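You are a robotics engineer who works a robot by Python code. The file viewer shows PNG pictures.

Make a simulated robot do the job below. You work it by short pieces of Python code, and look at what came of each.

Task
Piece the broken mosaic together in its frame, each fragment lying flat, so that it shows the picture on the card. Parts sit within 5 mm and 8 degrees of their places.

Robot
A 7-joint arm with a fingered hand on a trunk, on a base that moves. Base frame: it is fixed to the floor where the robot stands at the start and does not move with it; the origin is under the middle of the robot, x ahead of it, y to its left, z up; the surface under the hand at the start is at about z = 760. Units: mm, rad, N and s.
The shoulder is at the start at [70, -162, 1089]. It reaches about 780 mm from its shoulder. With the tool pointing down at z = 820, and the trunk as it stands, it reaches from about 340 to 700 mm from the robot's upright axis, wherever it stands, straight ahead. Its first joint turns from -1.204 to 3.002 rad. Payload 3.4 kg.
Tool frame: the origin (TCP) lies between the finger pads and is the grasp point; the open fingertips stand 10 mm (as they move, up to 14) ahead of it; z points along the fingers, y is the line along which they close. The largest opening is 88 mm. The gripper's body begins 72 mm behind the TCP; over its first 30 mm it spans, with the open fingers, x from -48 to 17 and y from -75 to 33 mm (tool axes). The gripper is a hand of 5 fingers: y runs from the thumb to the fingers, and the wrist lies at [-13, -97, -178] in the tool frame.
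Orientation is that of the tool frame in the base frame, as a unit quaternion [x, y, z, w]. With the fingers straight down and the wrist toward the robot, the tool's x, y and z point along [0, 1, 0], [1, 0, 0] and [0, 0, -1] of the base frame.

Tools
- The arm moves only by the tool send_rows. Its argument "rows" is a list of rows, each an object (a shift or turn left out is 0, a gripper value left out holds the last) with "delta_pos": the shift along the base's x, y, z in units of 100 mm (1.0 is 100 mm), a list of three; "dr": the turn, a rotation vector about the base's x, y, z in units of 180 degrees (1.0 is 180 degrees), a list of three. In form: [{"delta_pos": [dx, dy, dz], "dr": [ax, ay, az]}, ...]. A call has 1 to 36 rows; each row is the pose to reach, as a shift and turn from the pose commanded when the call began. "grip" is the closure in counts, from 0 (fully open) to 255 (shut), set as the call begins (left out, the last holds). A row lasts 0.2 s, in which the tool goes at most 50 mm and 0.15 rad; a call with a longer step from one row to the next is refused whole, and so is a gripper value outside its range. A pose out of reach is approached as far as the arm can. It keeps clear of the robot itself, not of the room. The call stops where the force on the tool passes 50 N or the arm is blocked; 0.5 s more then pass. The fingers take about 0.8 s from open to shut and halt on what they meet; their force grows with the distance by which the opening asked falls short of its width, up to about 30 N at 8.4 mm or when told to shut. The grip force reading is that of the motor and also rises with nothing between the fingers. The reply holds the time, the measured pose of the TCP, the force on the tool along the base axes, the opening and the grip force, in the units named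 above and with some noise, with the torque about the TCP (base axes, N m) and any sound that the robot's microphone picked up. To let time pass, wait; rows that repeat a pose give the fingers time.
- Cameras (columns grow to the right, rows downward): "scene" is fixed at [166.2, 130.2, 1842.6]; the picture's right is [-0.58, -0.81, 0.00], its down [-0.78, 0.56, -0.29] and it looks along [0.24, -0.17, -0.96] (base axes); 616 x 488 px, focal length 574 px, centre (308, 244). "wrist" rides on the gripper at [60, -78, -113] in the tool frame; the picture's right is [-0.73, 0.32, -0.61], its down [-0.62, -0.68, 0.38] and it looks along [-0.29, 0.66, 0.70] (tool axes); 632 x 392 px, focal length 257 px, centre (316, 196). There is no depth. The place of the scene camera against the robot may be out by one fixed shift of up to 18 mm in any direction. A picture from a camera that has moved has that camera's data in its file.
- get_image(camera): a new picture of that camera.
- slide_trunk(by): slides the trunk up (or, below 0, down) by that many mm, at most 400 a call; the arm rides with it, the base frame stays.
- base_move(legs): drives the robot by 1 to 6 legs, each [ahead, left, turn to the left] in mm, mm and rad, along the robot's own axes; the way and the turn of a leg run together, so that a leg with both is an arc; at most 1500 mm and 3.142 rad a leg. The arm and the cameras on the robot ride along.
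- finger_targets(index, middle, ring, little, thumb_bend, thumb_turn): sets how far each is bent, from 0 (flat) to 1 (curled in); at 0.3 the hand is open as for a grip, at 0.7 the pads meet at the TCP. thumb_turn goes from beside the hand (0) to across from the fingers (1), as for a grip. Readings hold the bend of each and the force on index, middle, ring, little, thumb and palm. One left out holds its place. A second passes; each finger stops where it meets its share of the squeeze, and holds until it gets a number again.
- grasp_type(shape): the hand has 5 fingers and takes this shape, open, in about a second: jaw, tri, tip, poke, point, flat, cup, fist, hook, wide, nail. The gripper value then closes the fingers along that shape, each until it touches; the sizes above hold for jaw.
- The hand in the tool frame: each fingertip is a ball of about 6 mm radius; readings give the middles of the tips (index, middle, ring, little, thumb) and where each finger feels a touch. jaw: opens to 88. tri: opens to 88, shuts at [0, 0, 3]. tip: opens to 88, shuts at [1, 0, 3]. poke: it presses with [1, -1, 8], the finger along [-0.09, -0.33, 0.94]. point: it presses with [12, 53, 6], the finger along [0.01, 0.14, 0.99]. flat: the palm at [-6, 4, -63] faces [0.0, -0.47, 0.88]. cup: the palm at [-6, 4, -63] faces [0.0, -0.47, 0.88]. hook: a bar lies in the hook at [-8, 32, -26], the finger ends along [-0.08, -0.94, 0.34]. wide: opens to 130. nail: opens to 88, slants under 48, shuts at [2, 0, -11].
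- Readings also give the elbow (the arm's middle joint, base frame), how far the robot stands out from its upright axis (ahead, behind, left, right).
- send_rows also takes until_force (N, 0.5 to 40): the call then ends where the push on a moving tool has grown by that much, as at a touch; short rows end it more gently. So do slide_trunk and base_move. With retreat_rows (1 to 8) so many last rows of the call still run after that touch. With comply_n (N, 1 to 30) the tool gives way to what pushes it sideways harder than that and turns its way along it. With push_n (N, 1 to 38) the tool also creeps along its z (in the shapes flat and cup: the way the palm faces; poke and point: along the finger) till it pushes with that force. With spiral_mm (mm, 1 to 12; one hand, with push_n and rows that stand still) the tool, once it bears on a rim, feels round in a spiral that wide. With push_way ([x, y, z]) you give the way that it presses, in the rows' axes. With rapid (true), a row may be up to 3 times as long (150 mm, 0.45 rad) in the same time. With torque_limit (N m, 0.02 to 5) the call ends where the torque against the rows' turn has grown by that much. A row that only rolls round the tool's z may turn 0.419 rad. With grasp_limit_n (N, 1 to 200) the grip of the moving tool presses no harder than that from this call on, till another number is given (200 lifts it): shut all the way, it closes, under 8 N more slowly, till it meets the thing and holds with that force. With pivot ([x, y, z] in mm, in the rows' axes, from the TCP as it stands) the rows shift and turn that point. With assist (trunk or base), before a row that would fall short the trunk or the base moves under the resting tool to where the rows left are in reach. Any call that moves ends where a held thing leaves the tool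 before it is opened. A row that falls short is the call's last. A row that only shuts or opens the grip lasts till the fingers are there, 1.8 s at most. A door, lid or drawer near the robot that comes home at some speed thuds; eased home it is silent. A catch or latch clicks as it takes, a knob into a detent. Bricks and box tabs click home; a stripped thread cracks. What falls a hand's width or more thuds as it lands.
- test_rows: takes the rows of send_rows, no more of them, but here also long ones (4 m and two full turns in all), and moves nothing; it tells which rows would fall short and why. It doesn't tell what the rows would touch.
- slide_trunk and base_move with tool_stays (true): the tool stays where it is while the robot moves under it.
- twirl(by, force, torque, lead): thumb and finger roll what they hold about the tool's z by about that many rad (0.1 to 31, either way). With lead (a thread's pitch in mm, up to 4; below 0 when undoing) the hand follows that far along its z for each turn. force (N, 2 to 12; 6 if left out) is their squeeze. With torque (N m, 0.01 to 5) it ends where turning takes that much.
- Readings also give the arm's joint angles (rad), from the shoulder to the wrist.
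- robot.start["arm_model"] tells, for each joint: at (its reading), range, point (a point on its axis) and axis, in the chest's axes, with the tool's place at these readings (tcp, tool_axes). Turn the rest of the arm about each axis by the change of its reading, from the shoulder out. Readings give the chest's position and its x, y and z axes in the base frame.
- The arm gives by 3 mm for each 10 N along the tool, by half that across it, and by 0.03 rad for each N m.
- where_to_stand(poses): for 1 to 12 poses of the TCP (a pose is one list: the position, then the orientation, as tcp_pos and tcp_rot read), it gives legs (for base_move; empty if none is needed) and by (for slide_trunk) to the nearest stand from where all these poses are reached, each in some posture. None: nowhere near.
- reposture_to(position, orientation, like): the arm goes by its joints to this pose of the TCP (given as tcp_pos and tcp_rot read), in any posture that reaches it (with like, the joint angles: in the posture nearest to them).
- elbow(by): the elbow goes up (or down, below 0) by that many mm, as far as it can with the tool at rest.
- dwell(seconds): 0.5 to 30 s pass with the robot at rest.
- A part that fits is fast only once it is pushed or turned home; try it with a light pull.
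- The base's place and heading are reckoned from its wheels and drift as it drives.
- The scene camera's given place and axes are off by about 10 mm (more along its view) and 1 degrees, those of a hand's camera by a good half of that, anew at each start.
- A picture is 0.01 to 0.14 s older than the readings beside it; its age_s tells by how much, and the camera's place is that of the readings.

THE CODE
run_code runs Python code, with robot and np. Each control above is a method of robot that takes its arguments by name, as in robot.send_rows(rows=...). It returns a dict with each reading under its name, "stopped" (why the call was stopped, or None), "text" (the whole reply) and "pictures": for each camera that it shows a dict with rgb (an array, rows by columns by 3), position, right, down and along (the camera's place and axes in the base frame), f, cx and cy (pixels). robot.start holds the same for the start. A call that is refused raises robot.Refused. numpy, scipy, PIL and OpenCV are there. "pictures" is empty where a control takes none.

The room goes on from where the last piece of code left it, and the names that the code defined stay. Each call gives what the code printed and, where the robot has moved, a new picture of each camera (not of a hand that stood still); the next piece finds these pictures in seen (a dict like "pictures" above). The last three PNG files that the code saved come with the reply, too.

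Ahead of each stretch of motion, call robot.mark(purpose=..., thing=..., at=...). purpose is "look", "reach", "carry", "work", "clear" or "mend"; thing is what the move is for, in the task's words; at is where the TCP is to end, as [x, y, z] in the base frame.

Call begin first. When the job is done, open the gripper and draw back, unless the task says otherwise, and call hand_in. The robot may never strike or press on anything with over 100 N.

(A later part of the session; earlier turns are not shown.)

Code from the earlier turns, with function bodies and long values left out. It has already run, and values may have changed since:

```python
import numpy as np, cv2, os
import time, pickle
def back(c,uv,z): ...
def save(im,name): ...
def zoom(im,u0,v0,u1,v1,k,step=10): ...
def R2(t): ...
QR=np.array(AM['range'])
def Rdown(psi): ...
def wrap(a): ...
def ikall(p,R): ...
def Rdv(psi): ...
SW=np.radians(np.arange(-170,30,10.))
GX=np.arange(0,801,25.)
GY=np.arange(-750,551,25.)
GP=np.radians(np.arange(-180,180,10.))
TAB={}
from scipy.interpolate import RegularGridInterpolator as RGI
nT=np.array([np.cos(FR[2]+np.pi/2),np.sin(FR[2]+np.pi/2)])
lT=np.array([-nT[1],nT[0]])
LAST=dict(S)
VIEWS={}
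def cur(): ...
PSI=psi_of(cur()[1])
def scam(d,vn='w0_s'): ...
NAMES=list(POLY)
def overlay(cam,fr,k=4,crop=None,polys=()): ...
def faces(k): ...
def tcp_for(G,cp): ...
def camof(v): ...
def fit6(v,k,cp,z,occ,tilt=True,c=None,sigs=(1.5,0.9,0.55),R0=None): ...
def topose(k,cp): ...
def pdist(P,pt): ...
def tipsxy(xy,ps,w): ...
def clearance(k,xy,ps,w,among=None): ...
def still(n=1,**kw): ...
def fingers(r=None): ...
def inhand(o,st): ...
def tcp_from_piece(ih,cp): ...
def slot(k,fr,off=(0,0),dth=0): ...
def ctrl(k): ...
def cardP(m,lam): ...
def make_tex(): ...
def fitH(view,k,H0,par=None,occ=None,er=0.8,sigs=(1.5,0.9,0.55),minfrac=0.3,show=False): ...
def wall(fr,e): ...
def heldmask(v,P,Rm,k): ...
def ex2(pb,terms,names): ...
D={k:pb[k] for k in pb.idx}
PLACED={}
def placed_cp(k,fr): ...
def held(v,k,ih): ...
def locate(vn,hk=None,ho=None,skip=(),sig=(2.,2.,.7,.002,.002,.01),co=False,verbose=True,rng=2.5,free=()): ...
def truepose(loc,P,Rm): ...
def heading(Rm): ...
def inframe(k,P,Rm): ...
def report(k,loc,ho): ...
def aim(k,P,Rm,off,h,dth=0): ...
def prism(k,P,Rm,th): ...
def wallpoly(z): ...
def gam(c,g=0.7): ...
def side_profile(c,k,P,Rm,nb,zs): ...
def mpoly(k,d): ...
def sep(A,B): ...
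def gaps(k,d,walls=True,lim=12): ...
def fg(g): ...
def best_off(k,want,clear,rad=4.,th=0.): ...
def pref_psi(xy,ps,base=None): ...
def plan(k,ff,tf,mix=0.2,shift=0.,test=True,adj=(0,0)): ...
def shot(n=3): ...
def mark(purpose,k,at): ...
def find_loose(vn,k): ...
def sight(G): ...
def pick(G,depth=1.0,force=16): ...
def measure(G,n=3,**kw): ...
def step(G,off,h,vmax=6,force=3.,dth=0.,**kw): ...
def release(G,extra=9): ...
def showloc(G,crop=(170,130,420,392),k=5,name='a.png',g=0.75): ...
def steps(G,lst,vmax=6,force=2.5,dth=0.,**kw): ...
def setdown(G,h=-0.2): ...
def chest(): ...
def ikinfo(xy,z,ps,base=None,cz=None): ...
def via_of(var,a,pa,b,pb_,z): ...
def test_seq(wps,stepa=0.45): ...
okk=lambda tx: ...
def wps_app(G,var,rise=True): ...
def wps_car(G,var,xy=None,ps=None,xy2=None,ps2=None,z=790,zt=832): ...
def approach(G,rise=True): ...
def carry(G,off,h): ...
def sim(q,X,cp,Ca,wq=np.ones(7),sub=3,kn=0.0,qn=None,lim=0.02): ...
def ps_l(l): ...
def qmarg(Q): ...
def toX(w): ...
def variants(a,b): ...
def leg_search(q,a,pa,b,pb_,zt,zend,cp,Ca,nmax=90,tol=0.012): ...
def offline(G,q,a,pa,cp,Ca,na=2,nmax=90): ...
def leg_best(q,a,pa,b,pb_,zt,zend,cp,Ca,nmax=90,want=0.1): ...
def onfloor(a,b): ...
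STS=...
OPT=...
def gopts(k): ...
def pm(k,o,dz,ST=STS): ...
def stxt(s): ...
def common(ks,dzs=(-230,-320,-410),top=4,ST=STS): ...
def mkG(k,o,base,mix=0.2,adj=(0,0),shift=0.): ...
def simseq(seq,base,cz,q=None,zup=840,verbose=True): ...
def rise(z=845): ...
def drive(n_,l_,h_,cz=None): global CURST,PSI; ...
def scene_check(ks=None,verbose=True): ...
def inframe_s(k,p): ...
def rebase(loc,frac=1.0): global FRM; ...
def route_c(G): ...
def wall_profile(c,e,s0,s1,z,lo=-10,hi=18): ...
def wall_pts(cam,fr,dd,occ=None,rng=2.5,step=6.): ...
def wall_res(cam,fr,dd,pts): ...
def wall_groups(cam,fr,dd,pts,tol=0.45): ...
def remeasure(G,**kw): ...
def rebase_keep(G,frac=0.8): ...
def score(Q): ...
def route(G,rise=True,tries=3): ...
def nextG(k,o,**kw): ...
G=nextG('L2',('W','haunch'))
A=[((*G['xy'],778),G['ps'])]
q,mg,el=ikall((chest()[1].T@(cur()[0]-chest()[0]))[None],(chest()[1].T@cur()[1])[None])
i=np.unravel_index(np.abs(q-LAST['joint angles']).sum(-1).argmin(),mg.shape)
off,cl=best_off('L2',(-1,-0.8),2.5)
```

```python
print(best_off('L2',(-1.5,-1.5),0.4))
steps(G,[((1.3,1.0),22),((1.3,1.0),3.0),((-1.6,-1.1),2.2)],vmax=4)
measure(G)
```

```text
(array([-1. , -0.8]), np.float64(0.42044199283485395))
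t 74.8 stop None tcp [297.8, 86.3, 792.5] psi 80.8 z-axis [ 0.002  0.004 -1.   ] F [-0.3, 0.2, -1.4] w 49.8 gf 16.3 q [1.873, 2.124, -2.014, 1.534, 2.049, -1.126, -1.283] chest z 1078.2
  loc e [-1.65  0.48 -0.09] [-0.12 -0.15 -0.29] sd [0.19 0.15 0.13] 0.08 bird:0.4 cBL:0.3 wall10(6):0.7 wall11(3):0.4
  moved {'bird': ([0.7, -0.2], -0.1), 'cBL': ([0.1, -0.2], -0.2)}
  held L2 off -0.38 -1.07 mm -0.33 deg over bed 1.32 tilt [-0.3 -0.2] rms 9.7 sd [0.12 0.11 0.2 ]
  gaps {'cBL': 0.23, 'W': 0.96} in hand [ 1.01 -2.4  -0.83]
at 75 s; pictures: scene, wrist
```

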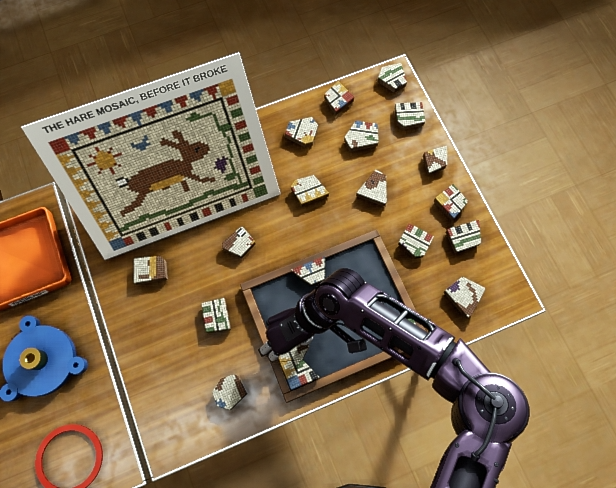

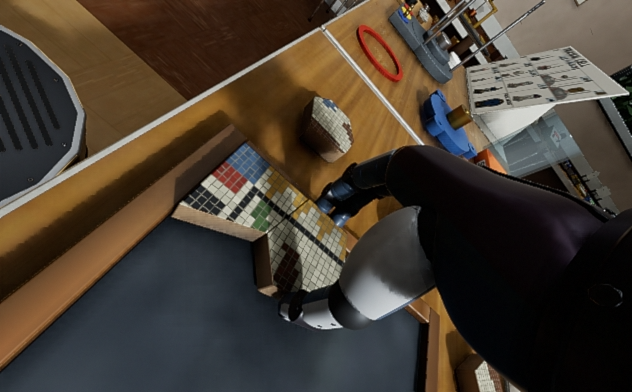

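```python
def route(G,rise=True,tries=3):
    cp,Ca=chest(); p,R=cur(); f=lambda v:v and np.round(v,2).tolist()
    A=wps_app(G,None,rise)+[((*G['xy'],778),G['ps'])]; tx=test_seq(A+wps_car(G,None)); print('   direct:',tx.split('\n')[0][:140])
    if okk(tx): G['va']=None;G['vc']=None;G['ok']=True; return True
    la=[(0,None,sim(LAST['joint angles'],toX(A),cp,Ca)[0])]+[x for x in leg_best(LAST['joint angles'],p,PSI,G['xy'],G['ps'],826,778,cp,Ca,want=0.14) if x[1]][:3]
    for sa,va,Qa in la:
        A=wps_app(G,va,rise)+[((*G['xy'],778),G['ps'])]
        tx=test_seq(A)
        if not okk(tx): print('   approach fails',f(va),round(sa,2),tx[:120]); continue
        for sc_,vc,Qc in [(0,None,Qa)]*(va is not None)+[x for x in leg_best(Qa[-1],G['xy'],G['ps'],G['xy2'],G['ps2'],832,790,cp,Ca,want=0.14) if x[1]][:tries]:
            tx=test_seq(A+wps_car(G,vc))
            print('   try',f(va),round(sa,2),Qa[-1].round(2),f(vc),round(sc_,2),Qc[-1].round(2),tx.split('\n')[0][:100])
            if okk(tx): G['va']=va;G['vc']=vc;G['ok']=True; return True
    G['ok']=False; return False
steps(G,[((-1.1,-1.0),-0.2)],force=2.); G['h']=0; release(G)
G=nextG('R1',('E','head'))
if route(G): approach(G)
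```

```text
t 75.6 stop None tcp [297.6, 86.1, 791.6] psi 81.3 z-axis [-0.006  0.    -1.   ] F [0.0, -0.8, 0.0] w 49.8 gf 16.2 q [1.871, 2.119, -2.018, 1.532, 2.049, -1.129, -1.285] chest z 1078.3
t 76.9 stop None tcp [297.2, 85.8, 791.1] psi 81.3 z-axis [-0.006  0.    -1.   ] F [-0.3, 0.0, -0.1] w 66.7 gf 0.0 q [1.871, 2.121, -2.019, 1.532, 2.049, -1.129, -1.286] chest z 1078.2
  ff [0.0, 0.0, 0.0, 0.0, 0.0, 0.0] tips [[6.3, 38.3, 3.8], [-7.4, 37.5, 2.0], [-0.3, -39.4, 2.4]] touch None
  loc e [-1.91  0.81 -0.5 ] [-0.21 -0.19 -0.23] sd [0.19 0.14 0.13] 0.08 bird:0.8 cBL:0.4 wall7(3):1.0 wall10(6):0.5 wall11(3):0.6
  moved {'bird': ([1.1, -0.4], -0.3), 'cBL': ([0.0, -0.2], -0.1)}
  held L2 off -0.28 -1.46 mm 0.36 deg over bed 0.13 tilt [-0.2 -0.5] rms 9.7 sd [0.1  0.09 0.16]
  gaps {'cBL': 0.07, 'W': 1.07}
R1 ('E', 'head') w 43.1 off 0.0 mg 19.0 pick [422. 167.] 68 place [ 305. -122.] -102 clear [(88.8, 'belly'), (99.9, 'tail')]
   direct: would fall short: row 12, 13 (row 12: joint 6 at its end (1 is at the shoulder); short by 25.0 mm and 3.246 rad; another posture of the arm 
   try None 0 [ 1.85  1.61 -2.34  1.11  2.48 -0.8  -1.26] [110.0, 0.95, 40.0, -60.0] 0.09 [ 0.1   1.94 -1.34  1.4   1.72 -0.9   2.29] would fall short: row 13, 14 (row 13: joint 5, 6 at its end (1 is at the shoulder); short by 93.0 mm
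   try None 0 [ 1.85  1.61 -2.34  1.11  2.48 -0.8  -1.26] [110.0, 0.25, -34.89, -86.89] 0.08 [ 0.91  1.93 -1.72  1.4   1.37 -1.23  2.27] would fall short: row 12, 13 (row 12: joint 5, 6 at its end (1 is at the shoulder); short by 15.0 mm
   try None 0 [ 1.85  1.61 -2.34  1.11  2.48 -0.8  -1.26] [50.0, 0.25, -34.89, -86.89] 0.08 [ 0.92  1.93 -1.72  1.4   1.37 -1.23  2.27] would fall short: row 12, 13 (row 12: joint 5, 6 at its end (1 is at the shoulder); short by 10.0 mm
   try [0.0, 0.5, -37.31, -24.42] 0.18 [ 1.85  1.61 -2.34  1.11  2.48 -0.8  -1.26] None 0 [ 1.85  1.61 -2.34  1.11  2.48 -0.8  -1.26] would fall short: row 13, 14 (row 13: joint 6 at its end (1 is at the shoulder); short by 24.0 mm an
   try [0.0, 0.5, -37.31, -24.42] 0.18 [ 1.85  1.61 -2.34  1.11  2.48 -0.8  -1.26] [0.0, 0.25, -34.89, -86.89] 0.09 [ 0.89  1.93 -1.71  1.4   1.38 -1.22  2.28] would fall short: row 13, 14 (row 13: joint 5, 6 at its end (1 is at the shoulder); short by 8.0 mm 
   try [0.0, 0.5, -37.31, -24.42] 0.18 [ 1.85  1.61 -2.34  1.11  2.48 -0.8  -1.26] [110.0, 0.95, 40.0, -60.0] 0.09 [ 0.1   1.94 -1.34  1.4   1.72 -0.9   2.29] would fall short: row 14, 15 (row 14: joint 5, 6 at its end (1 is at the shoulder); short by 93.0 mm
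   try [0.0, 0.5, -37.31, -24.42] 0.18 [ 1.85  1.61 -2.34  1.11  2.48 -0.8  -1.26] [110.0, 0.25, -34.89, -86.89] 0.08 [ 0.92  1.93 -1.72  1.4   1.37 -1.23  2.27] would fall short: row 13, 14 (row 13: joint 5, 6 at its end (1 is at the shoulder); short by 15.0 mm
   try [0.0, 0.5, 37.31, 24.42] 0.18 [ 1.85  1.61 -2.34  1.11  2.48 -0.8  -1.26] None 0 [ 1.85  1.61 -2.34  1.11  2.48 -0.8  -1.26] would fall short: row 13, 14 (row 13: joint 6 at its end (1 is at the shoulder); short by 24.0 mm an
   try [0.0, 0.5, 37.31, 24.42] 0.18 [ 1.85  1.61 -2.34  1.11  2.48 -0.8  -1.26] [50.0, 0.95, 40.0, -60.0] 0.09 [ 0.14  1.94 -1.36  1.4   1.7  -0.92  2.29] would fall short: row 14, 15 (row 14: joint 5, 6 at its end (1 is at the shoulder); short by 75.0 mm
   try [0.0, 0.5, 37.31, 24.42] 0.18 [ 1.85  1.61 -2.34  1.11  2.48 -0.8  -1.26] [0.0, 0.25, -34.89, -86.89] 0.09 [ 0.9   1.93 -1.71  1.4   1.37 -1.23  2.28] would fall short: row 13, 14 (row 13: joint 5, 6 at its end (1 is at the shoulder); short by 8.0 mm 
   try [0.0, 0.5, 37.31, 24.42] 0.18 [ 1.85  1.61 -2.34  1.11  2.48 -0.8  -1.26] [110.0, 0.95, 40.0, -60.0] 0.09 [ 0.1   1.94 -1.34  1.4   1.72 -0.9   2.29] would fall short: row 14, 15 (row 14: joint 5, 6 at its end (1 is at the shoulder); short by 93.0 mm
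at 77 s; pictures: scene, wrist
```

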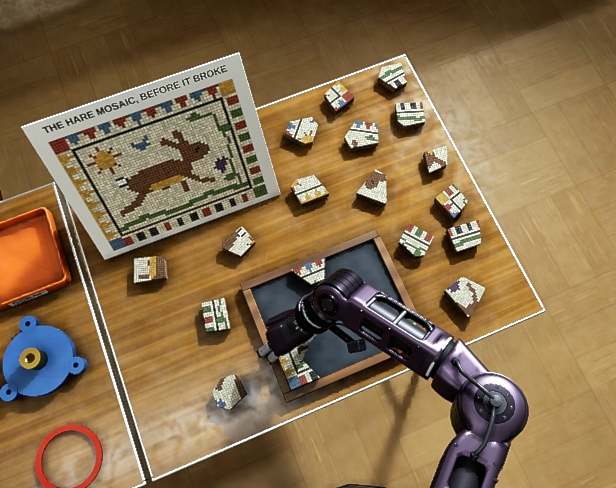

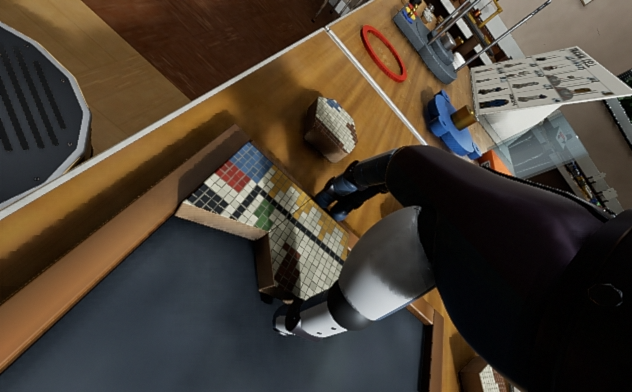

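```python
def postures(xy,z,ps,cp=None,Ca=None,br=1):
    if cp is None: cp,Ca=chest()
    q,mg,el=ikall((Ca.T@(np.r_[xy,z]-cp))[None],(Ca.T@Rdown(ps))[None])
    return [(round(np.degrees(SW[i])),q[0,i,br],mg[0,i,br],Ca@el[0,i]+cp) for i in range(len(SW)) if mg[0,i,br]>0]
cp,Ca=chest()
for br in (1,0):
  for sw,q,m,el in postures(G['xy'],806,G['ps'],br=br):
    if not -130<=sw<=-30: continue
    Q,w=sim(q,toX(wps_car(G,None)),cp,Ca); mm=np.minimum(Q-QR[:,0],QR[:,1]-Q).min(0)
    print(br,sw,q.round(2),round(m,2),el.round(),'->',Q[-1].round(2),'j%d %.2f'%(mm.argmin()+1,mm.min()),round(w,3),'min|q6| %.2f'%np.abs(Q[:,5]).min())
for x in postures(G['xy2'],800,G['ps2']): print(x[0],x[1].round(2),round(x[2],2))
```

```text
1 -130 [-0.13  1.73 -0.57  1.16  2.83 -0.75 -1.41] 0.03 [ 169.   33. 1108.] -> [-0.95  2.14 -1.07  1.39  2.82 -0.45  1.69] j5 0.03 0.003 min|q6| 0.01
1 -120 [ 0.34  1.66 -0.89  1.16  2.59 -0.79 -1.27] 0.27 [ 162.   21. 1090.] -> [-0.95  2.14 -1.07  1.39  2.82 -0.45  1.7 ] j5 0.03 0.003 min|q6| 0.01
1 -110 [ 1.45  1.64 -1.84  1.16  2.37 -0.85 -1.16] 0.49 [ 156.   13. 1070.] -> [ 1.04  1.94 -1.77  1.4   1.32 -1.28  2.26] j6 0.02 0.003 min|q6| 0.49
1 -100 [-0.92  1.45  0.68  1.16  2.18 -0.93 -1.08] 0.23 [ 150.    8. 1048.] -> [-1.1   0.91  1.17  1.72  0.67 -1.39  1.37] j1 0.02 0.106 min|q6| 0.91
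1 -90 [-0.61  1.37  0.52  1.16  2.   -1.02 -1.02] 0.39 [ 146.    8. 1026.] -> [-1.1   0.91  1.18  1.75  0.68 -1.39  1.32] j6 0.03 0.08 min|q6| 1.02
1 -80 [-0.42  1.3   0.5   1.16  1.84 -1.12 -0.98] 0.3 [ 142.   11. 1003.] -> [-1.12  0.91  1.18  1.75  0.68 -1.38  1.33] j1 0.03 0.08 min|q6| 1.12
1 -70 [-0.29  1.22  0.51  1.16  1.69 -1.22 -0.95] 0.2 [140.  18. 982.] -> [-1.11  0.91  1.18  1.75  0.68 -1.38  1.32] j6 0.03 0.08 min|q6| 1.21
1 -60 [-0.17  1.14  0.56  1.16  1.55 -1.32 -0.95] 0.09 [139.  28. 961.] -> [-1.1   0.91  1.18  1.75  0.68 -1.39  1.31] j6 0.03 0.08 min|q6| 1.31
0 -130 [-0.13  1.73 -0.57  1.16 -0.31  0.75  1.73] 0.63 [ 169.   33. 1108.] -> [-0.25  1.98 -1.2   1.39  1.92 -0.75  2.23] j2 0.36 0.003 min|q6| 0.01
0 -120 [ 0.34  1.66 -0.89  1.16 -0.55  0.79  1.87] 0.63 [ 162.   21. 1090.] -> [-1.1   2.39 -1.23  1.72  1.45  0.23  2.98] j7 0.02 0.08 min|q6| 0.01
0 -110 [ 1.45  1.64 -1.84  1.16 -0.77  0.85  1.98] 0.56 [ 156.   13. 1070.] -> [-1.1   2.39 -1.23  1.72  1.45  0.23  2.98] j7 0.02 0.08 min|q6| 0.01
0 -100 [-0.92  1.45  0.68  1.16 -0.96  0.93  2.06] 0.23 [ 150.    8. 1048.] -> [-1.09  1.11  1.14  1.48 -1.61  0.92  2.92] j1 0.06 0.09 min|q6| 0.92
0 -90 [-0.61  1.37  0.52  1.16 -1.14  1.02  2.13] 0.39 [ 146.    8. 1026.] -> [-0.87  1.05  1.09  1.49 -1.74  1.04  2.9 ] j7 0.10 0.09 min|q6| 1.02
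0 -80 [-0.42  1.3   0.5   1.16 -1.3   1.12  2.17] 0.3 [ 142.   11. 1003.] -> [-0.75  0.98  1.09  1.54 -1.89  1.12  2.98] j7 0.02 0.088 min|q6| 1.12
0 -70 [-0.29  1.22  0.51  1.16 -1.45  1.22  2.19] 0.2 [140.  18. 982.] -> [-0.61  0.93  1.08  1.55 -1.98  1.21  2.95] j7 0.05 0.086 min|q6| 1.21
0 -60 [-0.17  1.14  0.56  1.16 -1.59  1.32  2.19] 0.09 [139.  28. 961.] -> [-0.43  0.81  1.13  1.59 -2.2   1.33  2.98] j7 0.02 0.118 min|q6| 1.31
-170 [-0.12  1.99 -1.26  1.41  1.86 -0.81  2.24] 0.58
-160 [ 0.14  1.96 -1.35  1.41  1.71 -0.92  2.27] 0.49
-150 [ 0.41  1.94 -1.47  1.41  1.58 -1.05  2.28] 0.37
-140 [ 0.7   1.94 -1.59  1.41  1.46 -1.17  2.28] 0.25
-130 [ 0.98  1.95 -1.72  1.41  1.34 -1.29  2.25] 0.13
-120 [ 1.25  1.97 -1.83  1.41  1.22 -1.4   2.22] 0.01
at 77 s; pictures: none, as the robot has not moved
```

```python
SW_all=SW.copy(); SW=np.radians(np.arange(-120,-69,10.))
TAB2={}
for dz in (-180,-230,-280,-320,-360,-410):
    tab=np.full((len(GX),len(GY),36),-1.0)
    for i,x in enumerate(GX):
        Y,Pp=np.meshgrid(GY,GP,indexing='ij')
        p=np.stack([np.full(Y.size,x),Y.ravel(),np.full(Y.size,dz)],-1).astype(float)
        q,mg,el=ikall(p,Rdv(Pp.ravel()))
        tab[i]=mg[:,:,1].max(1).reshape(len(GY),36)
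    TAB2[dz]=tab
SW=SW_all
mk_=lambda tb:RGI((GX,GY,np.r_[GP,np.pi]),np.concatenate([tb,tb[:,:,:1]],2),bounds_error=False,fill_value=-1)
ITP={-230:mk_(np.minimum(TAB2[-230],TAB2[-180])),-320:mk_(np.minimum(TAB2[-320],TAB2[-280])),-410:mk_(np.minimum(TAB2[-410],TAB2[-360]))}
rest=['R1','cTR','R2','B2','B3','B1','T3','cTL','T1','L1','head','haunch','paw','tail','bird','belly']
for k in rest:
    for o in gopts(k):
        res=[]
        for dz in ITP:
            m1,m2,ps,ps2=pm(k,o,dz); m=np.minimum(m1,m2); i=m.argmax(); res.append((round(float(m[i]),2),dz,stxt(STS[i]),round(float(m1.max()),2),round(float(m2.max()),2)))
        print(k,o,round(np.degrees(wrap(ps))),round(np.degrees(wrap(ps2))),*max(res))
```

```text
R1 ('head', 'E') -111 79 -0.09 -410 (n -75 l 150 h 50) 0.06 0.88
R1 ('E', 'head') 68 -102 0.31 -410 (n -150 l 500 h 10) 0.91 0.31
R1 ('R2', 'cTR') -23 168 0.14 -410 (n -150 l -150 h 50) 0.72 0.29
R1 ('cTR', 'R2') 154 -16 0.23 -410 (n -75 l 225 h 20) 0.36 0.92
cTR ('T3', 'E') -169 85 -0.07 -410 (n 0 l -25 h 10) -0.07 0.79
cTR ('E', 'T3') 6 -100 -0.05 -410 (n -100 l 250 h -10) 0.92 0.27
cTR ('R1', 'N') -90 164 0.08 -410 (n 0 l 150 h 10) 0.36 0.28
cTR ('N', 'R1') 93 -13 0.27 -410 (n -200 l -425 h 60) 0.57 0.88
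R2 ('paw', 'E') 103 66 0.59 -410 (n -150 l -375 h 50) 0.62 0.92
R2 ('E', 'paw') -68 -105 0.13 -410 (n -150 l 425 h 10) 0.57 0.34
B2 ('belly', 'S') 164 -10 0.08 -410 (n -150 l -400 h 40) 0.13 0.91
B2 ('S', 'belly') -17 168 0.32 -410 (n -25 l 100 h 0) 0.9 0.47
B3 ('paw', 'S') 157 -4 -0.56 -320 (n 0 l 0 h 10) -0.56 0.88
B3 ('S', 'paw') -29 170 0.41 -410 (n -75 l -100 h 30) 0.67 0.41
B1 ('haunch', 'S') -17 -26 -0.16 -410 (n -25 l -50 h 10) 0.14 0.85
B1 ('S', 'haunch') 173 164 -1.0 -230 (n -375 l -450 h -60) -1.0 0.35
T3 ('head', 'N') 153 -175 -0.52 -320 (n 0 l -25 h 10) -0.52 0.1
T3 ('N', 'head') -40 -8 0.25 -230 (n -175 l -25 h 30) 0.61 0.74
T3 ('bird', 'cTR') 77 108 0.33 -320 (n 0 l -25 h 10) 0.33 0.55
T3 ('cTR', 'bird') -119 -88 -0.16 -410 (n 0 l 50 h 10) -0.08 0.41
cTL ('W', 'T1') -86 76 0.0 -230 (n 0 l 150 h 10) 0.0 0.71
cTL ('T1', 'W') 87 -111 -0.58 -230 (n 0 l -25 h 10) -0.58 -0.06
cTL ('L1', 'N') 12 174 0.17 -320 (n 0 l 75 h 10) 0.41 0.17
cTL ('N', 'L1') -173 -11 -1.0 -230 (n -375 l -450 h -60) -1.0 0.73
T1 ('tail', 'N') -141 169 -0.47 -320 (n 0 l 150 h 10) -0.47 0.23
T1 ('N', 'tail') 38 -12 -0.01 -230 (n -100 l 25 h 30) 0.57 0.73
L1 ('W', 'tail') 167 77 -0.23 -410 (n 0 l 125 h 10) -0.23 0.9
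L1 ('tail', 'W') -17 -107 -0.02 -410 (n 0 l 125 h 10) 0.76 0.16
L1 ('L2', 'cTL') -89 -179 0.09 -410 (n -75 l 225 h 40) 0.21 0.29
L1 ('cTL', 'L2') 87 -3 0.06 -410 (n -50 l -75 h 10) 0.54 0.9
head ('bird', 'R1') -63 73 0.44 -410 (n -125 l 225 h 10) 0.5 0.9
head ('R1', 'bird') 122 -103 -0.04 -410 (n 0 l -25 h 10) 0.23 0.31
haunch ('L2', 'belly') 167 86 -0.19 -410 (n 0 l -25 h 10) -0.19 0.87
haunch ('belly', 'L2') -16 -97 0.01 -410 (n 0 l 75 h 10) 0.88 0.24
haunch ('B1', 'tail') -126 153 0.04 -410 (n -75 l 125 h 40) 0.04 0.51
haunch ('tail', 'B1') 62 -19 0.09 -410 (n -150 l -250 h 20) 0.56 0.9
paw ('belly', 'R2') -160 80 0.17 -410 (n -100 l -150 h 20) 0.17 0.87
paw ('R2', 'belly') 7 -113 0.02 -410 (n 0 l 50 h 10) 0.92 0.21
paw ('B3', 'head') -67 173 0.11 -410 (n -50 l 200 h 10) 0.64 0.36
paw ('head', 'B3') 98 -22 0.31 -410 (n -350 l -200 h 30) 0.78 0.88
tail ('haunch', 'T1') 8 165 0.35 -410 (n -75 l -100 h 40) 0.86 0.36
tail ('T1', 'haunch') -168 -12 -0.18 -410 (n -75 l 175 h 50) -0.14 0.92
bird ('tail', 'T3') -169 101 0.31 -410 (n 0 l 150 h 10) 0.32 0.74
bird ('T3', 'tail') 21 -70 0.51 -410 (n -200 l 550 h 0) 0.91 0.53
bird ('belly', 'T2') -97 172 0.02 -410 (n -75 l 125 h 60) 0.11 0.31
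bird ('T2', 'belly') 79 -12 0.7 -410 (n -250 l 350 h 10) 0.88 0.89
belly ('haunch', 'paw') -27 82 0.36 -320 (n -225 l 250 h 30) 0.64 0.76
belly ('paw', 'haunch') 155 -96 -0.29 -230 (n -75 l 225 h 50) -0.29 0.2
belly ('B2', 'bird') 61 171 0.33 -320 (n -75 l -100 h 60) 0.83 0.36
belly ('bird', 'B2') -117 -8 -0.12 -410 (n -150 l 500 h 30) -0.04 0.91
at 77 s; pictures: none, as the robot has not moved
```

```python
for n,vv in VIEWS.items():
    if not n.endswith('_s') and abs(vv['state']['tcp_pos'][0]-94)<3: vb=n
print(vb); vv=VIEWS[vb]; c=camof(vv); b=np.array(vv['state']['robot x, y, heading'])
def rb(P): return np.c_[(P[:,:2]-b[:2])@R2(b[2]),P[:,2]]
ring=np.array([(186,235),(184,275),(210,310),(245,328),(333,270),(222,182),(200,205)],float)
for z in (150,200,250,300): P=rb(back(c,ring,z)); print(z,np.hypot(P[:,0],P[:,1]).round())
def rbw(pts): return np.c_[np.asarray(pts)[:,:2]@R2(b[2]).T+b[:2],np.asarray(pts)[:,2]]
save(overlay(gam(c,0.45),None,3,None,[(rbw([[x0,-w_,z],[x0,w_,z],[x1,w_,z],[x1,-w_,z]]),col) for x0,x1,w_,z,col in ((-150,0,100,250,(0,255,255)),(-150,0,100,760,(255,255,0)),(-150,0,100,900,(255,0,255)))]),'a.png')
save(zoom(gam(VIEWS['cur_s'],0.6)['rgb'],300,280,616,488,5,20),'b.png')
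```

```text
w17
150 [245. 252. 242. 245. 331. 274. 250.]
200 [254. 264. 254. 250. 289. 261. 250.]
250 [263. 277. 266. 256. 249. 251. 252.]
300 [274. 290. 279. 264. 211. 245. 257.]
at 77 s; pictures: a.png, b.png
```

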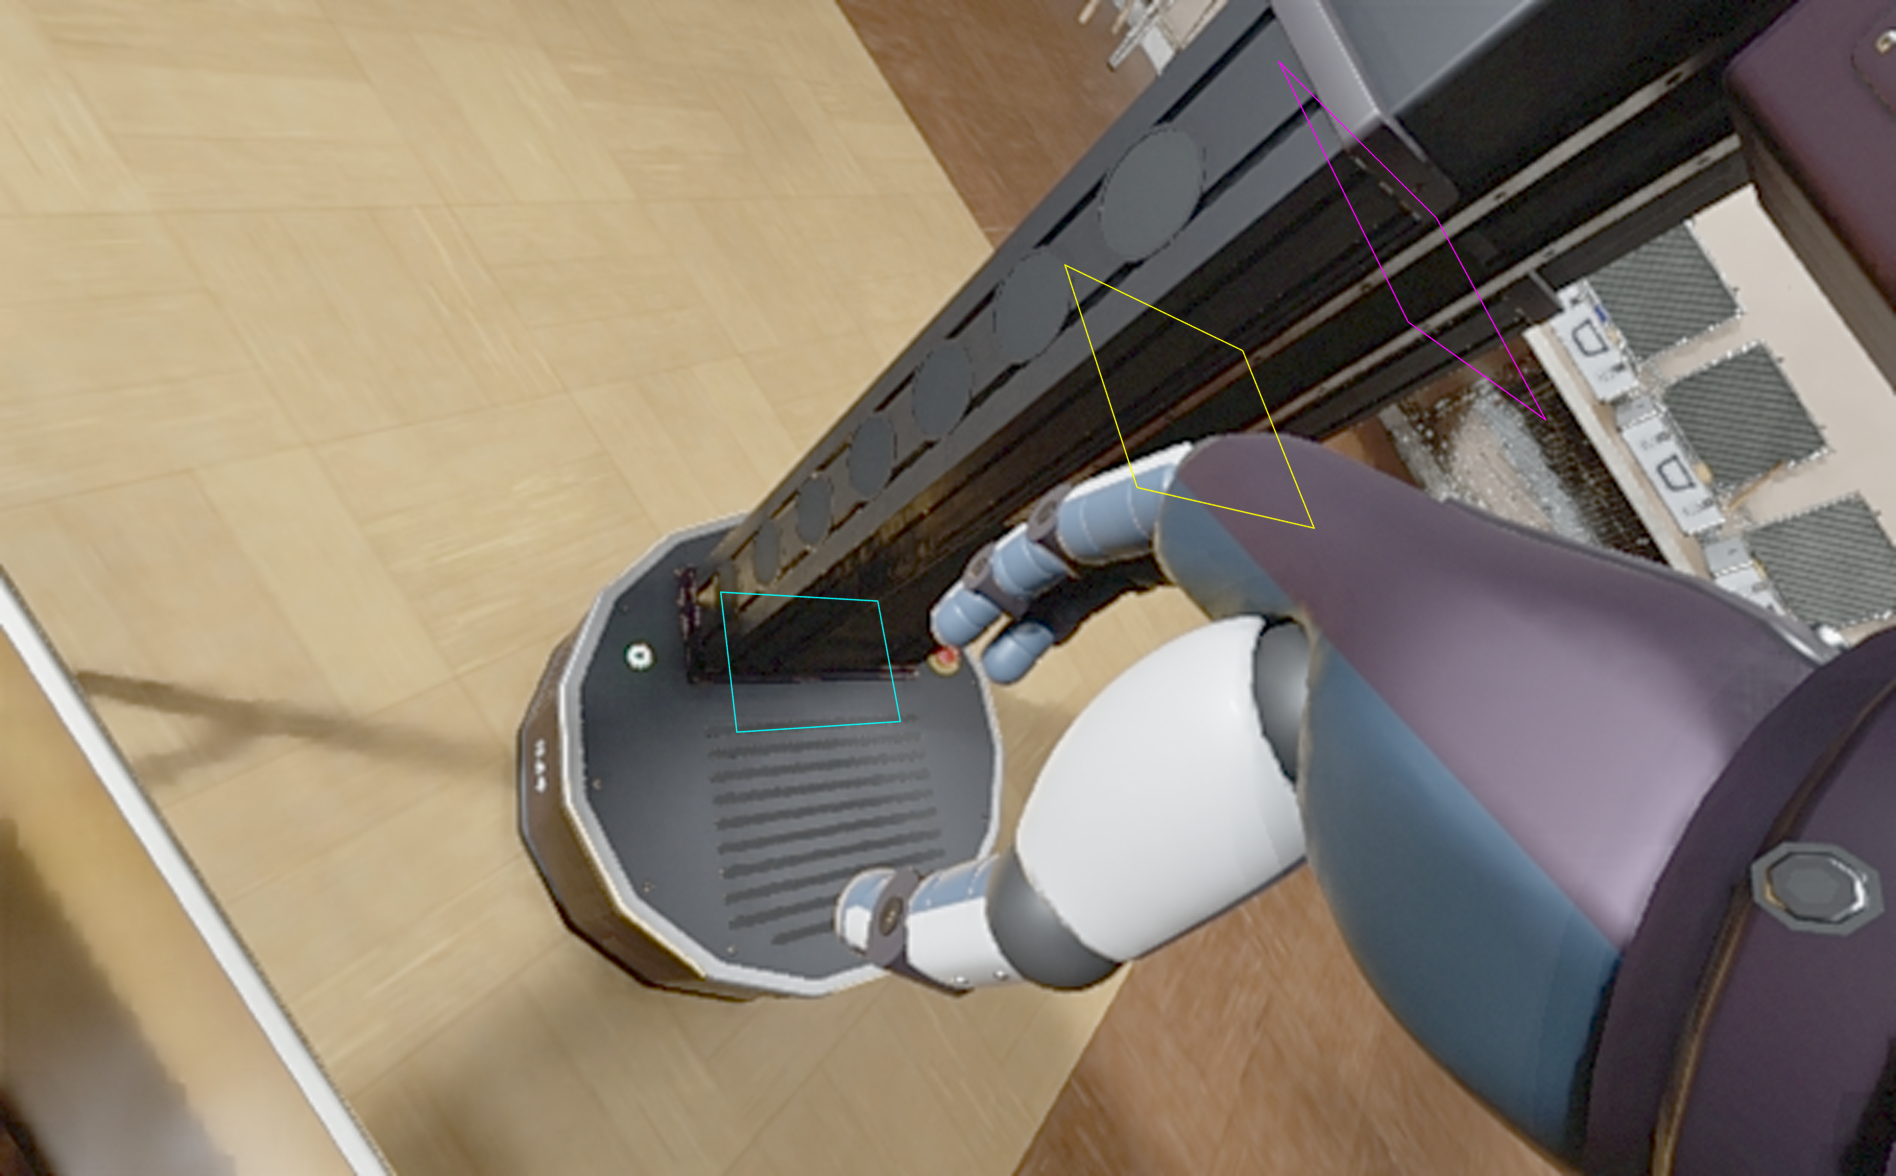

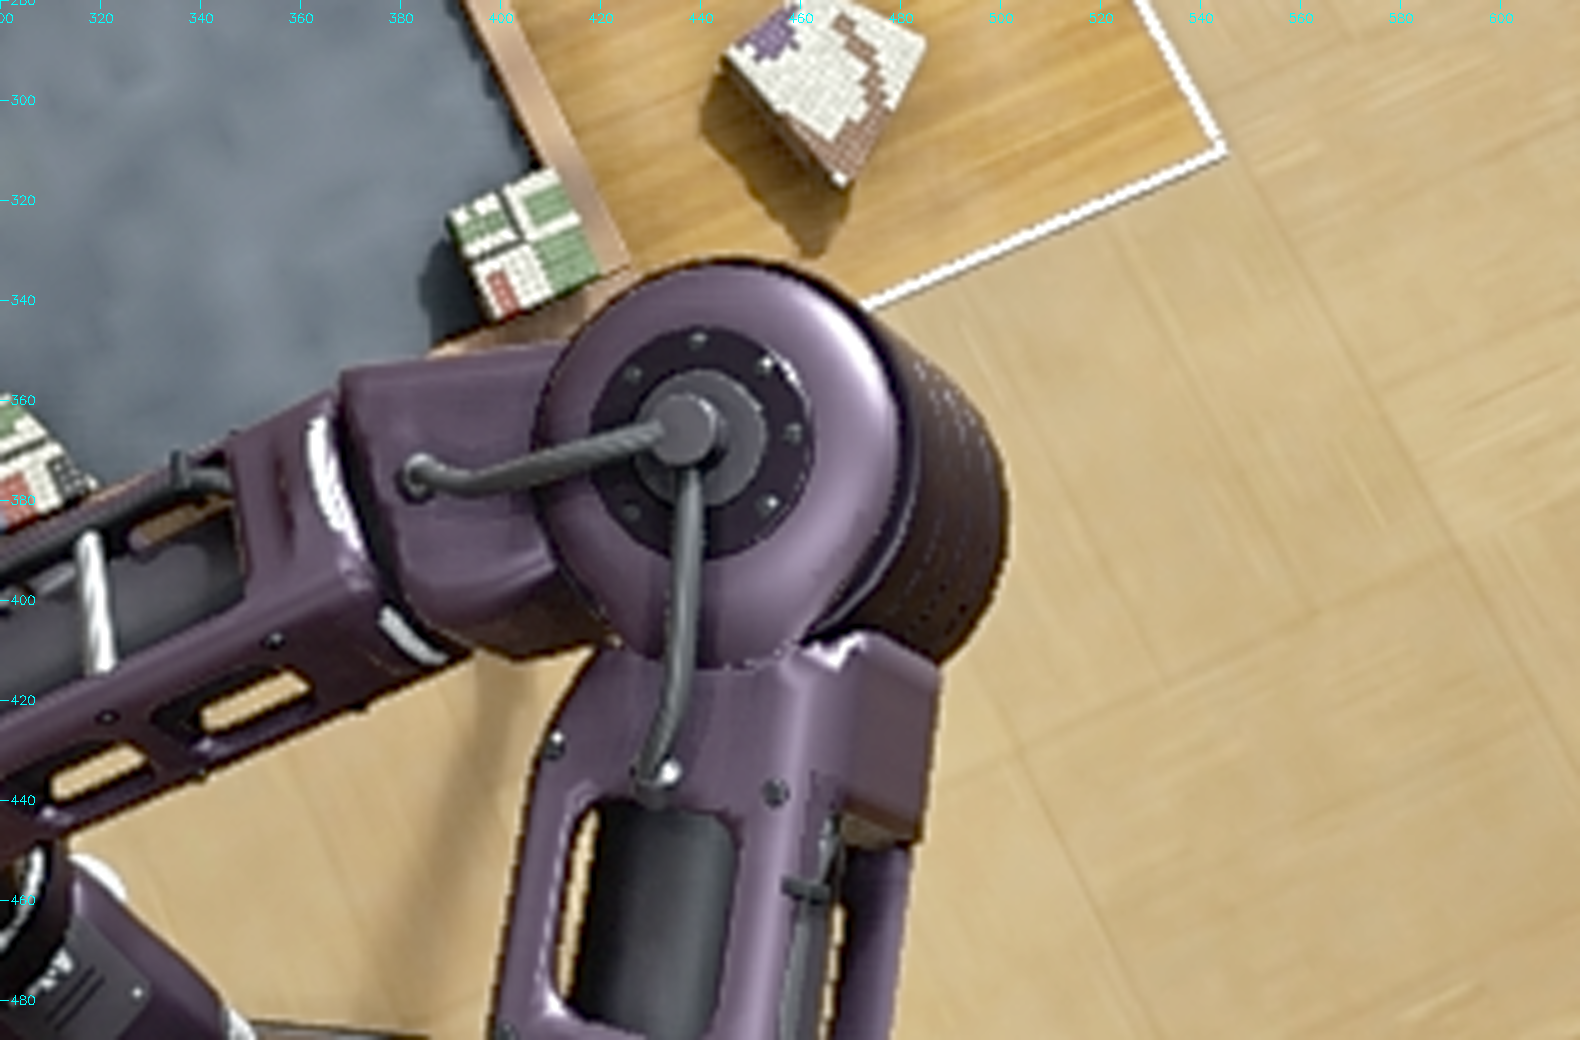

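```python
cs=scam(D); nl=lambda P:np.c_[P[:,:2]@nT,P[:,:2]@lT].round()
print('corners',nl(back(cs,np.array([[545,310],[405,54],[150,480],[60,185]],float),760)))
print('shadow scene',nl(back(cs,np.array([[402,412],[396,440],[381,480]],float),0)))
print('shadow wrist',nl(back(c,np.array([[27,228],[85,240],[160,254],[47,259]],float),0)))
for n,vv in VIEWS.items():
    if n.endswith('_s'): continue
    st=vv['state']; print(n,np.round(st['tcp_pos']),round(np.degrees(ps_l(st))),end=' | ')
```

```text
corners [[ 165. -316.]
 [ 773. -307.]
 [ 154.  456.]
 [ 749.  464.]]
shadow scene [[  71. -107.]
 [   4.  -57.]
 [ -81.   30.]]
shadow wrist [[ 149. -189.]
 [  63. -101.]
 [ -76.   34.]
 [ 148.  -92.]]
w0 [ 433. -143. 1065.] 0 | w1 [ 372.  206. 1065.] 28 | w2 [440. 102. 920.] 18 | w3 [527. 140. 806.] -2 | w4 [508. 163. 779.] -4 | w5 [508. 163. 778.] -4 | w6 [257.  97. 805.] 163 | w7 [253.  99. 791.] 164 | w8 [254. 101. 791.] 161 | w9 [254. 101. 791.] 164 | w10 [253. 102. 791.] 164 | w11 [253. 102. 790.] 164 | w12 [480. 278. 806.] 93 | w13 [483. 282. 778.] 93 | w14 [210. -96. 804.] 168 | w15 [208. -97. 793.] 169 | w16 [209. -97. 792.] 169 | w17 [ 94. 156. 846.] -169 | w18 [315. 326. 900.] 20 | w19 [314. 327. 810.] 20 | w20 [311. 321. 780.] 20 | w21 [382. -28. 804.] -12 | w22 [385. -27. 792.] -12 | w23 [385. -26. 792.] -12 | w24 [389. 262. 805.] -27 | w25 [390. 258. 780.] -27 | w26 [300.  87. 815.] 80 | w27 [298.  86. 792.] 81 | w28 [297.  86. 791.] 81 |
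at 77 s; pictures: none, as the robot has not moved
```

```python
LEGS=np.array([[225,-262],[215,400],[215,520.]])
STS=np.array([[*onfloor(a,b),np.radians(h)] for a in range(-350,26,25) for b in range(-450,551,25) for h in range(-40,71,10) if np.hypot(*(LEGS-[a,b]).T).min()>=335 and (a<=-25 or h<=50)])
DZS=[-230,-320,-410]
OPT['tail']=[('haunch','T1')]; OPT['bird']=[('tail','T3'),('belly','T2')]
MM={}
for k in rest:
    for o in gopts(k):
        r_=[pm(k,o,dz,STS) for dz in DZS]; MM[k,o]=(np.array([x[0] for x in r_]),np.array([x[1] for x in r_]))
def pen(m): return np.where(m<0.08,30+100*(0.08-m),7*np.maximum(0,0.32-m)).astype(np.float32)
PEN={ko:(pen(a),pen(b)) for ko,(a,b) in MM.items()}
INNER=['head','haunch','paw','tail','bird','belly']
def cur_state():
    b=np.array(LAST['robot x, y, heading']); i=np.argmin(np.linalg.norm(STS[:,:2]-b[:2],axis=1)+300*np.abs(STS[:,2]-b[2])); j=np.argmin(np.abs(np.array(DZS)-(780-LAST['chest position'][2]))); return j,i
def trans(V): return np.minimum(np.minimum(V,V.min(0,keepdims=True)+0.5),np.minimum(V.min(1,keepdims=True)+1,V.min()+1.4))
BEFORE=[('B2','B1'),('B2','B3'),('cTL','T1'),('cTL','L1')]
def extra(seq):
    done=set(PLACED); c=0
    for k,o in seq:
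        blocked=sum(f in done for f in o)
        if k not in INNER: c+=2.5*(blocked>0)+sum(1.5 for f in faces(k) if f[4] in INNER and f[4] in done and f[3]>18)
        else: c+=0.3*(blocked>0)
        c+=sum(2 for a,b in BEFORE if b==k and a not in done)
        if k=='cTR' and 'T3' in done: c+=1
        F={f[4]:f for f in FACES[k]}; an=np.degrees(np.arccos(np.clip(-F[o[0]][1]@F[o[1]][1],-1,1))); c+=0.08*max(0,an-12)
        done.add(k)
    return c
FACES={k:faces(k) for k in NAMES}
_faces=faces
def faces(k): return FACES[k]
def cost(seq,trace=False):
    j,i=cur_state(); V=np.full((3,len(STS)),99,np.float32); V[j,i]=0; Vs=[]
    for ko in seq:
        for t_ in (0,1):
            V=trans(V)+PEN[ko][t_]
            if trace: Vs.append(V)
    if not trace: return float(V.min())+extra(seq)
    s=np.unravel_index(V.argmin(),V.shape); out=[s]
    for V in Vs[-2::-1]:
        C=V+np.where(np.arange(len(STS))[None]==s[1],0,1.)+np.where(np.arange(3)[:,None]==s[0],0,np.where(np.arange(len(STS))[None]==s[1],.5,.4))+2e-4*np.linalg.norm(STS[:,:2]-STS[s[1],:2],axis=1)[None]+0.05*np.abs(STS[:,2]-STS[s[1],2])[None]
        s=np.unravel_index(C.argmin(),C.shape); out.append(s)
    out=out[::-1]
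    for n,ko in enumerate(seq):
        a,b=out[2*n],out[2*n+1]; print(ko,'pick',stxt(STS[a[1]]),DZS[a[0]],round(float(MM[ko][0][a]),2),'| place',(stxt(STS[b[1]])+' %d'%DZS[b[0]]) if a!=b else 'same',round(float(MM[ko][1][b]),2))
import random
def anneal(seq,secs=100,T0=0.6):
    t=time.time(); c=cost(seq); best=(c,seq)
    while time.time()-t<secs:
        T=T0*(1-(time.time()-t)/secs)+0.02; s=list(seq); i=random.randrange(len(s)); u=random.random()
        if u<0.6: s[i]=(s[i][0],random.choice(gopts(s[i][0])))
        if u>0.3: x=s.pop(i); s.insert(random.randrange(len(s)+1),x)
        c2=cost(s)
        if c2<c or random.random()<np.exp((c-c2)/T): seq,c=s,c2
        if c<best[0]: best=(c,seq)
    return best
seq0=[(k,min(gopts(k),key=lambda o:PEN[k,o][0].min()+PEN[k,o][1].min())) for k in ['cTR','R1','R2','B2','B3','B1','T3','cTL','T1','L1','belly','head','haunch','paw','tail','bird']]
random.seed(1); print(len(STS),cost(seq0)); best=anneal(seq0,120); print(best[0],extra(best[1])); cost(best[1],True)
```

```text
5716 23.704024348767156
16.040135977389507 3.8502870775481997
('R2', ('paw', 'E')) pick (n -175 l -275 h 10) -320 0.36 | place same 0.69
('cTR', ('N', 'R1')) pick (n -175 l -275 h 10) -320 0.31 | place (n -175 l -275 h 10) -410 0.31
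('B2', ('S', 'belly')) pick (n -25 l 100 h 0) -410 0.32 | place same 0.33
('T3', ('N', 'head')) pick (n -25 l 100 h 0) -410 0.48 | place (n -150 l 225 h 20) -410 0.41
('belly', ('haunch', 'paw')) pick (n -150 l 225 h 20) -410 0.32 | place same 0.32
('B1', ('haunch', 'S')) pick (n 25 l 25 h 30) -410 0.32 | place (n -125 l 525 h 0) -410 0.34
('R1', ('E', 'head')) pick (n -125 l 525 h 0) -410 0.43 | place same 0.3
('cTL', ('L1', 'N')) pick (n 25 l 50 h 20) -410 0.32 | place same 0.32
('T1', ('N', 'tail')) pick (n 25 l 50 h 20) -410 0.58 | place (n -150 l 225 h 10) -410 0.34
('head', ('bird', 'R1')) pick (n -150 l 225 h 10) -410 0.33 | place same 0.52
('bird', ('T2', 'belly')) pick (n -150 l 225 h 10) -410 0.4 | place same 0.34
('L1', ('tail', 'W')) pick (n -150 l 225 h 10) -410 0.34 | place (n -275 l 550 h 30) -410 0.16
('B3', ('S', 'paw')) pick (n -50 l -50 h 20) -410 0.57 | place same 0.38
('tail', ('haunch', 'T1')) pick (n -50 l -50 h 20) -410 0.38 | place same 0.34
('haunch', ('tail', 'B1')) pick (n -50 l -50 h 20) -410 0.5 | place (n -325 l -125 h 20) -410 0.31
('paw', ('head', 'B3')) pick (n -325 l -125 h 20) -410 0.33 | place same 0.28
at 77 s; pictures: none, as the robot has not moved
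```

```python
ITPn=ITP; ITPh={dz:mk_(tb) for dz,tb in TAB.items()}
b=np.array(LAST['robot x, y, heading'])
STS=np.array([[*onfloor(a,b_),np.radians(h)] for a in range(-325,26,50) for b_ in range(-450,551,50) for h in range(-20,71,10) if np.hypot(*(LEGS-[a,b_]).T).min()>=335 and (a<=-25 or h<=50)]+[b])
MM={};PEN={}
def mkpen(ks):
    global ITP
    for k in ks:
        for o in gopts(k):
            ITP=ITPn; r_=[pm(k,o,dz,STS) for dz in DZS]; ITP=ITPh; h_=[pm(k,o,dz,STS) for dz in DZS]; ITP=ITPn
            mn=[np.array([x[t] for x in r_]) for t in (0,1)]; mh=[np.array([x[t] for x in h_]) for t in (0,1)]
            PEN[k,o]=tuple(np.minimum(pen(mn[t]),pen(mh[t]-0.03)+0.8) for t in (0,1))
            MM[k,o]=tuple(np.where(pen(mn[t])<=pen(mh[t]-0.03)+0.8,mn[t],-mh[t]) for t in (0,1))  # negative: high elbow
mkpen(rest)
def extra(seq):
    done=set(PLACED); c=0
    for k,o in seq:
        blocked=sum(f in done for f in o)
        if k not in INNER: c+=6*(blocked>0)+sum(3 for f in faces(k) if f[4] in INNER and f[4] in done and f[3]>18)
        else: c+=0.3*(blocked>0)
        c+=sum(3 for a,b in BEFORE if b==k and a not in done)
        if k=='cTR' and 'T3' in done: c+=2
        F={f[4]:f for f in FACES[k]}; an=np.degrees(np.arccos(np.clip(-F[o[0]][1]@F[o[1]][1],-1,1))); c+=0.1*max(0,an-12)
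        done.add(k)
    return c
seq0=[(k,min(gopts(k),key=lambda o:PEN[k,o][0].min()+PEN[k,o][1].min())) for k in ['cTR','R1','R2','B2','B3','B1','T3','cTL','T1','L1','belly','head','haunch','paw','tail','bird']]
print(len(STS)); res=[]
for sd in range(3):
    random.seed(sd); res.append(anneal(seq0,50,0.8)); print(res[-1][0],extra(res[-1][1]))
res.sort(key=lambda x:x[0]); cost(res[0][1],True); print(); cost(res[1][1],True)
```

```text
1187
17.411747626705736 4.1609198373990965
17.406220130367846 4.1609198373990965
16.45843818500898 4.437858846935249
('cTL', ('L1', 'N')) pick (n 25 l 50 h 20) -410 0.32 | place same 0.32
('T1', ('N', 'tail')) pick (n 25 l 50 h 20) -410 0.58 | place (n -275 l -150 h 40) -410 0.36
('B2', ('S', 'belly')) pick (n -275 l -150 h 40) -410 0.34 | place (n -125 l -250 h 40) -410 0.33
('R2', ('paw', 'E')) pick (n -125 l -250 h 40) -410 0.65 | place same 0.33
('B3', ('S', 'paw')) pick (n -125 l -250 h 40) -410 0.33 | place same 0.35
('cTR', ('N', 'R1')) pick (n -125 l -250 h 40) -410 0.46 | place (n -125 l 350 h 0) -320 0.77
('belly', ('haunch', 'paw')) pick (n -125 l 350 h 0) -320 0.32 | place same 0.33
('L1', ('tail', 'W')) pick (n -125 l 350 h 0) -320 0.35 | place (n -125 l 550 h 20) -320 -0.33
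('R1', ('E', 'head')) pick (n -125 l 550 h 20) -320 0.3 | place same 0.33
('tail', ('haunch', 'T1')) pick (n -125 l 550 h 20) -320 0.37 | place (n 25 l 50 h 10) -320 0.34
('B1', ('haunch', 'S')) pick (n 25 l 50 h 10) -320 0.45 | place (n -325 l 250 h 30) -320 0.33
('paw', ('B3', 'head')) pick (n -325 l 250 h 30) -320 0.47 | place (n -75 l -100 h 60) -320 0.29
('haunch', ('B1', 'tail')) pick (n -75 l -100 h 60) -320 -0.38 | place same 0.4
('T3', ('N', 'head')) pick (n -75 l -100 h 60) -320 0.38 | place (n -225 l 150 h 40) -320 0.51
('bird', ('T2', 'belly')) pick (n -225 l 150 h 40) -320 0.36 | place same 0.32
('head', ('bird', 'R1')) pick (n -225 l 150 h 40) -320 0.31 | place same 0.39

('cTR', ('N', 'R1')) pick (n -125 l -150 h 40) -320 0.34 | place (n -225 l -50 h 40) -320 0.38
('B2', ('S', 'belly')) pick (n -225 l -50 h 40) -320 0.37 | place (n -75 l -100 h 40) -320 0.34
('B1', ('haunch', 'S')) pick (n -75 l -100 h 40) -230 0.31 | place (n -125 l 500 h 0) -410 0.34
('R1', ('E', 'head')) pick (n -125 l 500 h 0) -410 0.49 | place same 0.3
('cTL', ('L1', 'N')) pick (n 25 l 50 h 20) -410 0.32 | place same 0.32
('T1', ('N', 'tail')) pick (n 25 l 50 h 20) -410 0.58 | place (n -125 l 250 h 10) -410 0.32
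('belly', ('haunch', 'paw')) pick (n -125 l 250 h 10) -410 0.33 | place same 0.46
('L1', ('tail', 'W')) pick (n -125 l 250 h 10) -410 0.5 | place (n -75 l 150 h 70) -410 -0.35
('tail', ('haunch', 'T1')) pick (n -25 l 0 h 10) -410 0.36 | place same 0.33
('B3', ('S', 'paw')) pick (n -25 l 0 h 10) -410 0.6 | place same 0.32
('T3', ('N', 'head')) pick (n -25 l 0 h 10) -410 0.36 | place (n -125 l 250 h 0) -410 0.55
('head', ('bird', 'R1')) pick (n -125 l 250 h 0) -410 0.34 | place same 0.51
('bird', ('T2', 'belly')) pick (n -125 l 250 h 0) -410 0.39 | place same 0.34
('R2', ('paw', 'E')) pick (n -75 l -450 h 60) -410 0.78 | place same 0.54
('paw', ('belly', 'R2')) pick (n -75 l -450 h 60) -410 0.28 | place same 0.75
('haunch', ('tail', 'B1')) pick (n -75 l -450 h 60) -410 0.56 | place (n -325 l -50 h 10) -410 0.34
at 77 s; pictures: none, as the robot has not moved
```

```python
BEFORE=[('B2','B1'),('cTL','T1'),('cTL','L1')]
_extra=extra
def extra(seq):
    ks=[k for k,o in seq]; last=max([i for i,k in enumerate(ks) if k not in INNER],default=-1)
    return _extra(seq)+0.8*sum(k in INNER for k in ks[:max(last,0)])
seq0=[('R2',('paw','E')),('B3',('S','paw')),('cTR',('N','R1')),('B2',('S','belly')),('cTL',('L1','N')),('T1',('N','tail')),('T3',('N','head')),('B1',('haunch','S')),('R1',('E','head')),('L1',('tail','W')),('belly',('haunch','paw')),('head',('bird','R1')),('bird',('T2','belly')),('tail',('haunch','T1')),('haunch',('tail','B1')),('paw',('head','B3'))]
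print(cost(seq0)); res=[]
for sd in range(3):
    random.seed(sd); res.append(anneal(seq0,50,0.45)); print(res[-1][0],extra(res[-1][1]))
res.sort(key=lambda x:x[0]); cost(res[0][1],True); print(); cost(res[1][1],True)
```

```text
20.159280088695503
17.753151205333687 4.437858846935249
17.280766752513863 4.437858846935249
17.280766752513863 4.437858846935249
('cTL', ('L1', 'N')) pick (n 25 l 50 h 20) -410 0.32 | place same 0.32
('T1', ('N', 'tail')) pick (n 25 l 50 h 20) -410 0.58 | place (n -175 l -200 h 30) -410 0.26
('R2', ('paw', 'E')) pick (n -175 l -200 h 30) -410 0.47 | place same 0.48
('cTR', ('N', 'R1')) pick (n -175 l -200 h 30) -410 0.33 | place (n -125 l 100 h 0) -410 0.35
('B2', ('S', 'belly')) pick (n -125 l 100 h 0) -410 0.58 | place same 0.28
('L1', ('tail', 'W')) pick (n -125 l 100 h 0) -410 0.47 | place (n -125 l 550 h 20) -320 -0.33
('R1', ('E', 'head')) pick (n -125 l 550 h 20) -320 0.3 | place same 0.33
('B1', ('haunch', 'S')) pick (n 25 l 50 h 10) -320 0.45 | place (n -325 l 200 h -20) -320 0.34
('B3', ('S', 'paw')) pick (n -25 l 0 h -10) -320 0.52 | place same 0.34
('T3', ('N', 'head')) pick (n -25 l 0 h -10) -320 0.35 | place (n -125 l 300 h -10) -320 0.54
('head', ('bird', 'R1')) pick (n -125 l 300 h -10) -320 0.32 | place same 0.32
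('belly', ('haunch', 'paw')) pick (n -125 l 300 h -10) -320 0.31 | place same 0.37
('paw', ('B3', 'head')) pick (n -125 l 300 h -10) -320 0.4 | place (n 25 l 50 h -10) -320 0.3
('tail', ('haunch', 'T1')) pick (n 25 l 50 h -10) -320 0.34 | place same 0.33
('haunch', ('tail', 'B1')) pick (n 25 l 50 h -10) -320 0.37 | place (n -325 l 50 h 60) -320 0.32
('bird', ('T2', 'belly')) pick (n -325 l 50 h 60) -320 0.61 | place same 0.5

('cTL', ('L1', 'N')) pick (n 25 l 50 h 20) -410 0.32 | place same 0.32
('T1', ('N', 'tail')) pick (n 25 l 50 h 20) -410 0.58 | place (n -175 l -200 h 30) -410 0.26
('R2', ('paw', 'E')) pick (n -175 l -200 h 30) -410 0.47 | place same 0.48
('cTR', ('N', 'R1')) pick (n -175 l -200 h 30) -410 0.33 | place (n -125 l 100 h 0) -410 0.35
('B2', ('S', 'belly')) pick (n -125 l 100 h 0) -410 0.58 | place same 0.28
('L1', ('tail', 'W')) pick (n -125 l 100 h 0) -410 0.47 | place (n -125 l 550 h 20) -320 -0.33
('R1', ('E', 'head')) pick (n -125 l 550 h 20) -320 0.3 | place same 0.33
('B1', ('haunch', 'S')) pick (n 25 l 50 h 10) -320 0.45 | place (n -325 l 200 h -20) -320 0.34
('B3', ('S', 'paw')) pick (n -25 l 0 h -10) -320 0.52 | place same 0.34
('T3', ('N', 'head')) pick (n -25 l 0 h -10) -320 0.35 | place (n -125 l 300 h -10) -320 0.54
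('head', ('bird', 'R1')) pick (n -125 l 300 h -10) -320 0.32 | place same 0.32
('belly', ('haunch', 'paw')) pick (n -125 l 300 h -10) -320 0.31 | place same 0.37
('paw', ('B3', 'head')) pick (n -125 l 300 h -10) -320 0.4 | place (n 25 l 50 h -10) -320 0.3
('tail', ('haunch', 'T1')) pick (n 25 l 50 h -10) -320 0.34 | place same 0.33
('haunch', ('tail', 'B1')) pick (n 25 l 50 h -10) -320 0.37 | place (n -325 l 50 h 60) -320 0.32
('bird', ('T2', 'belly')) pick (n -325 l 50 h 60) -320 0.61 | place same 0.5
at 77 s; pictures: none, as the robot has not moved
```

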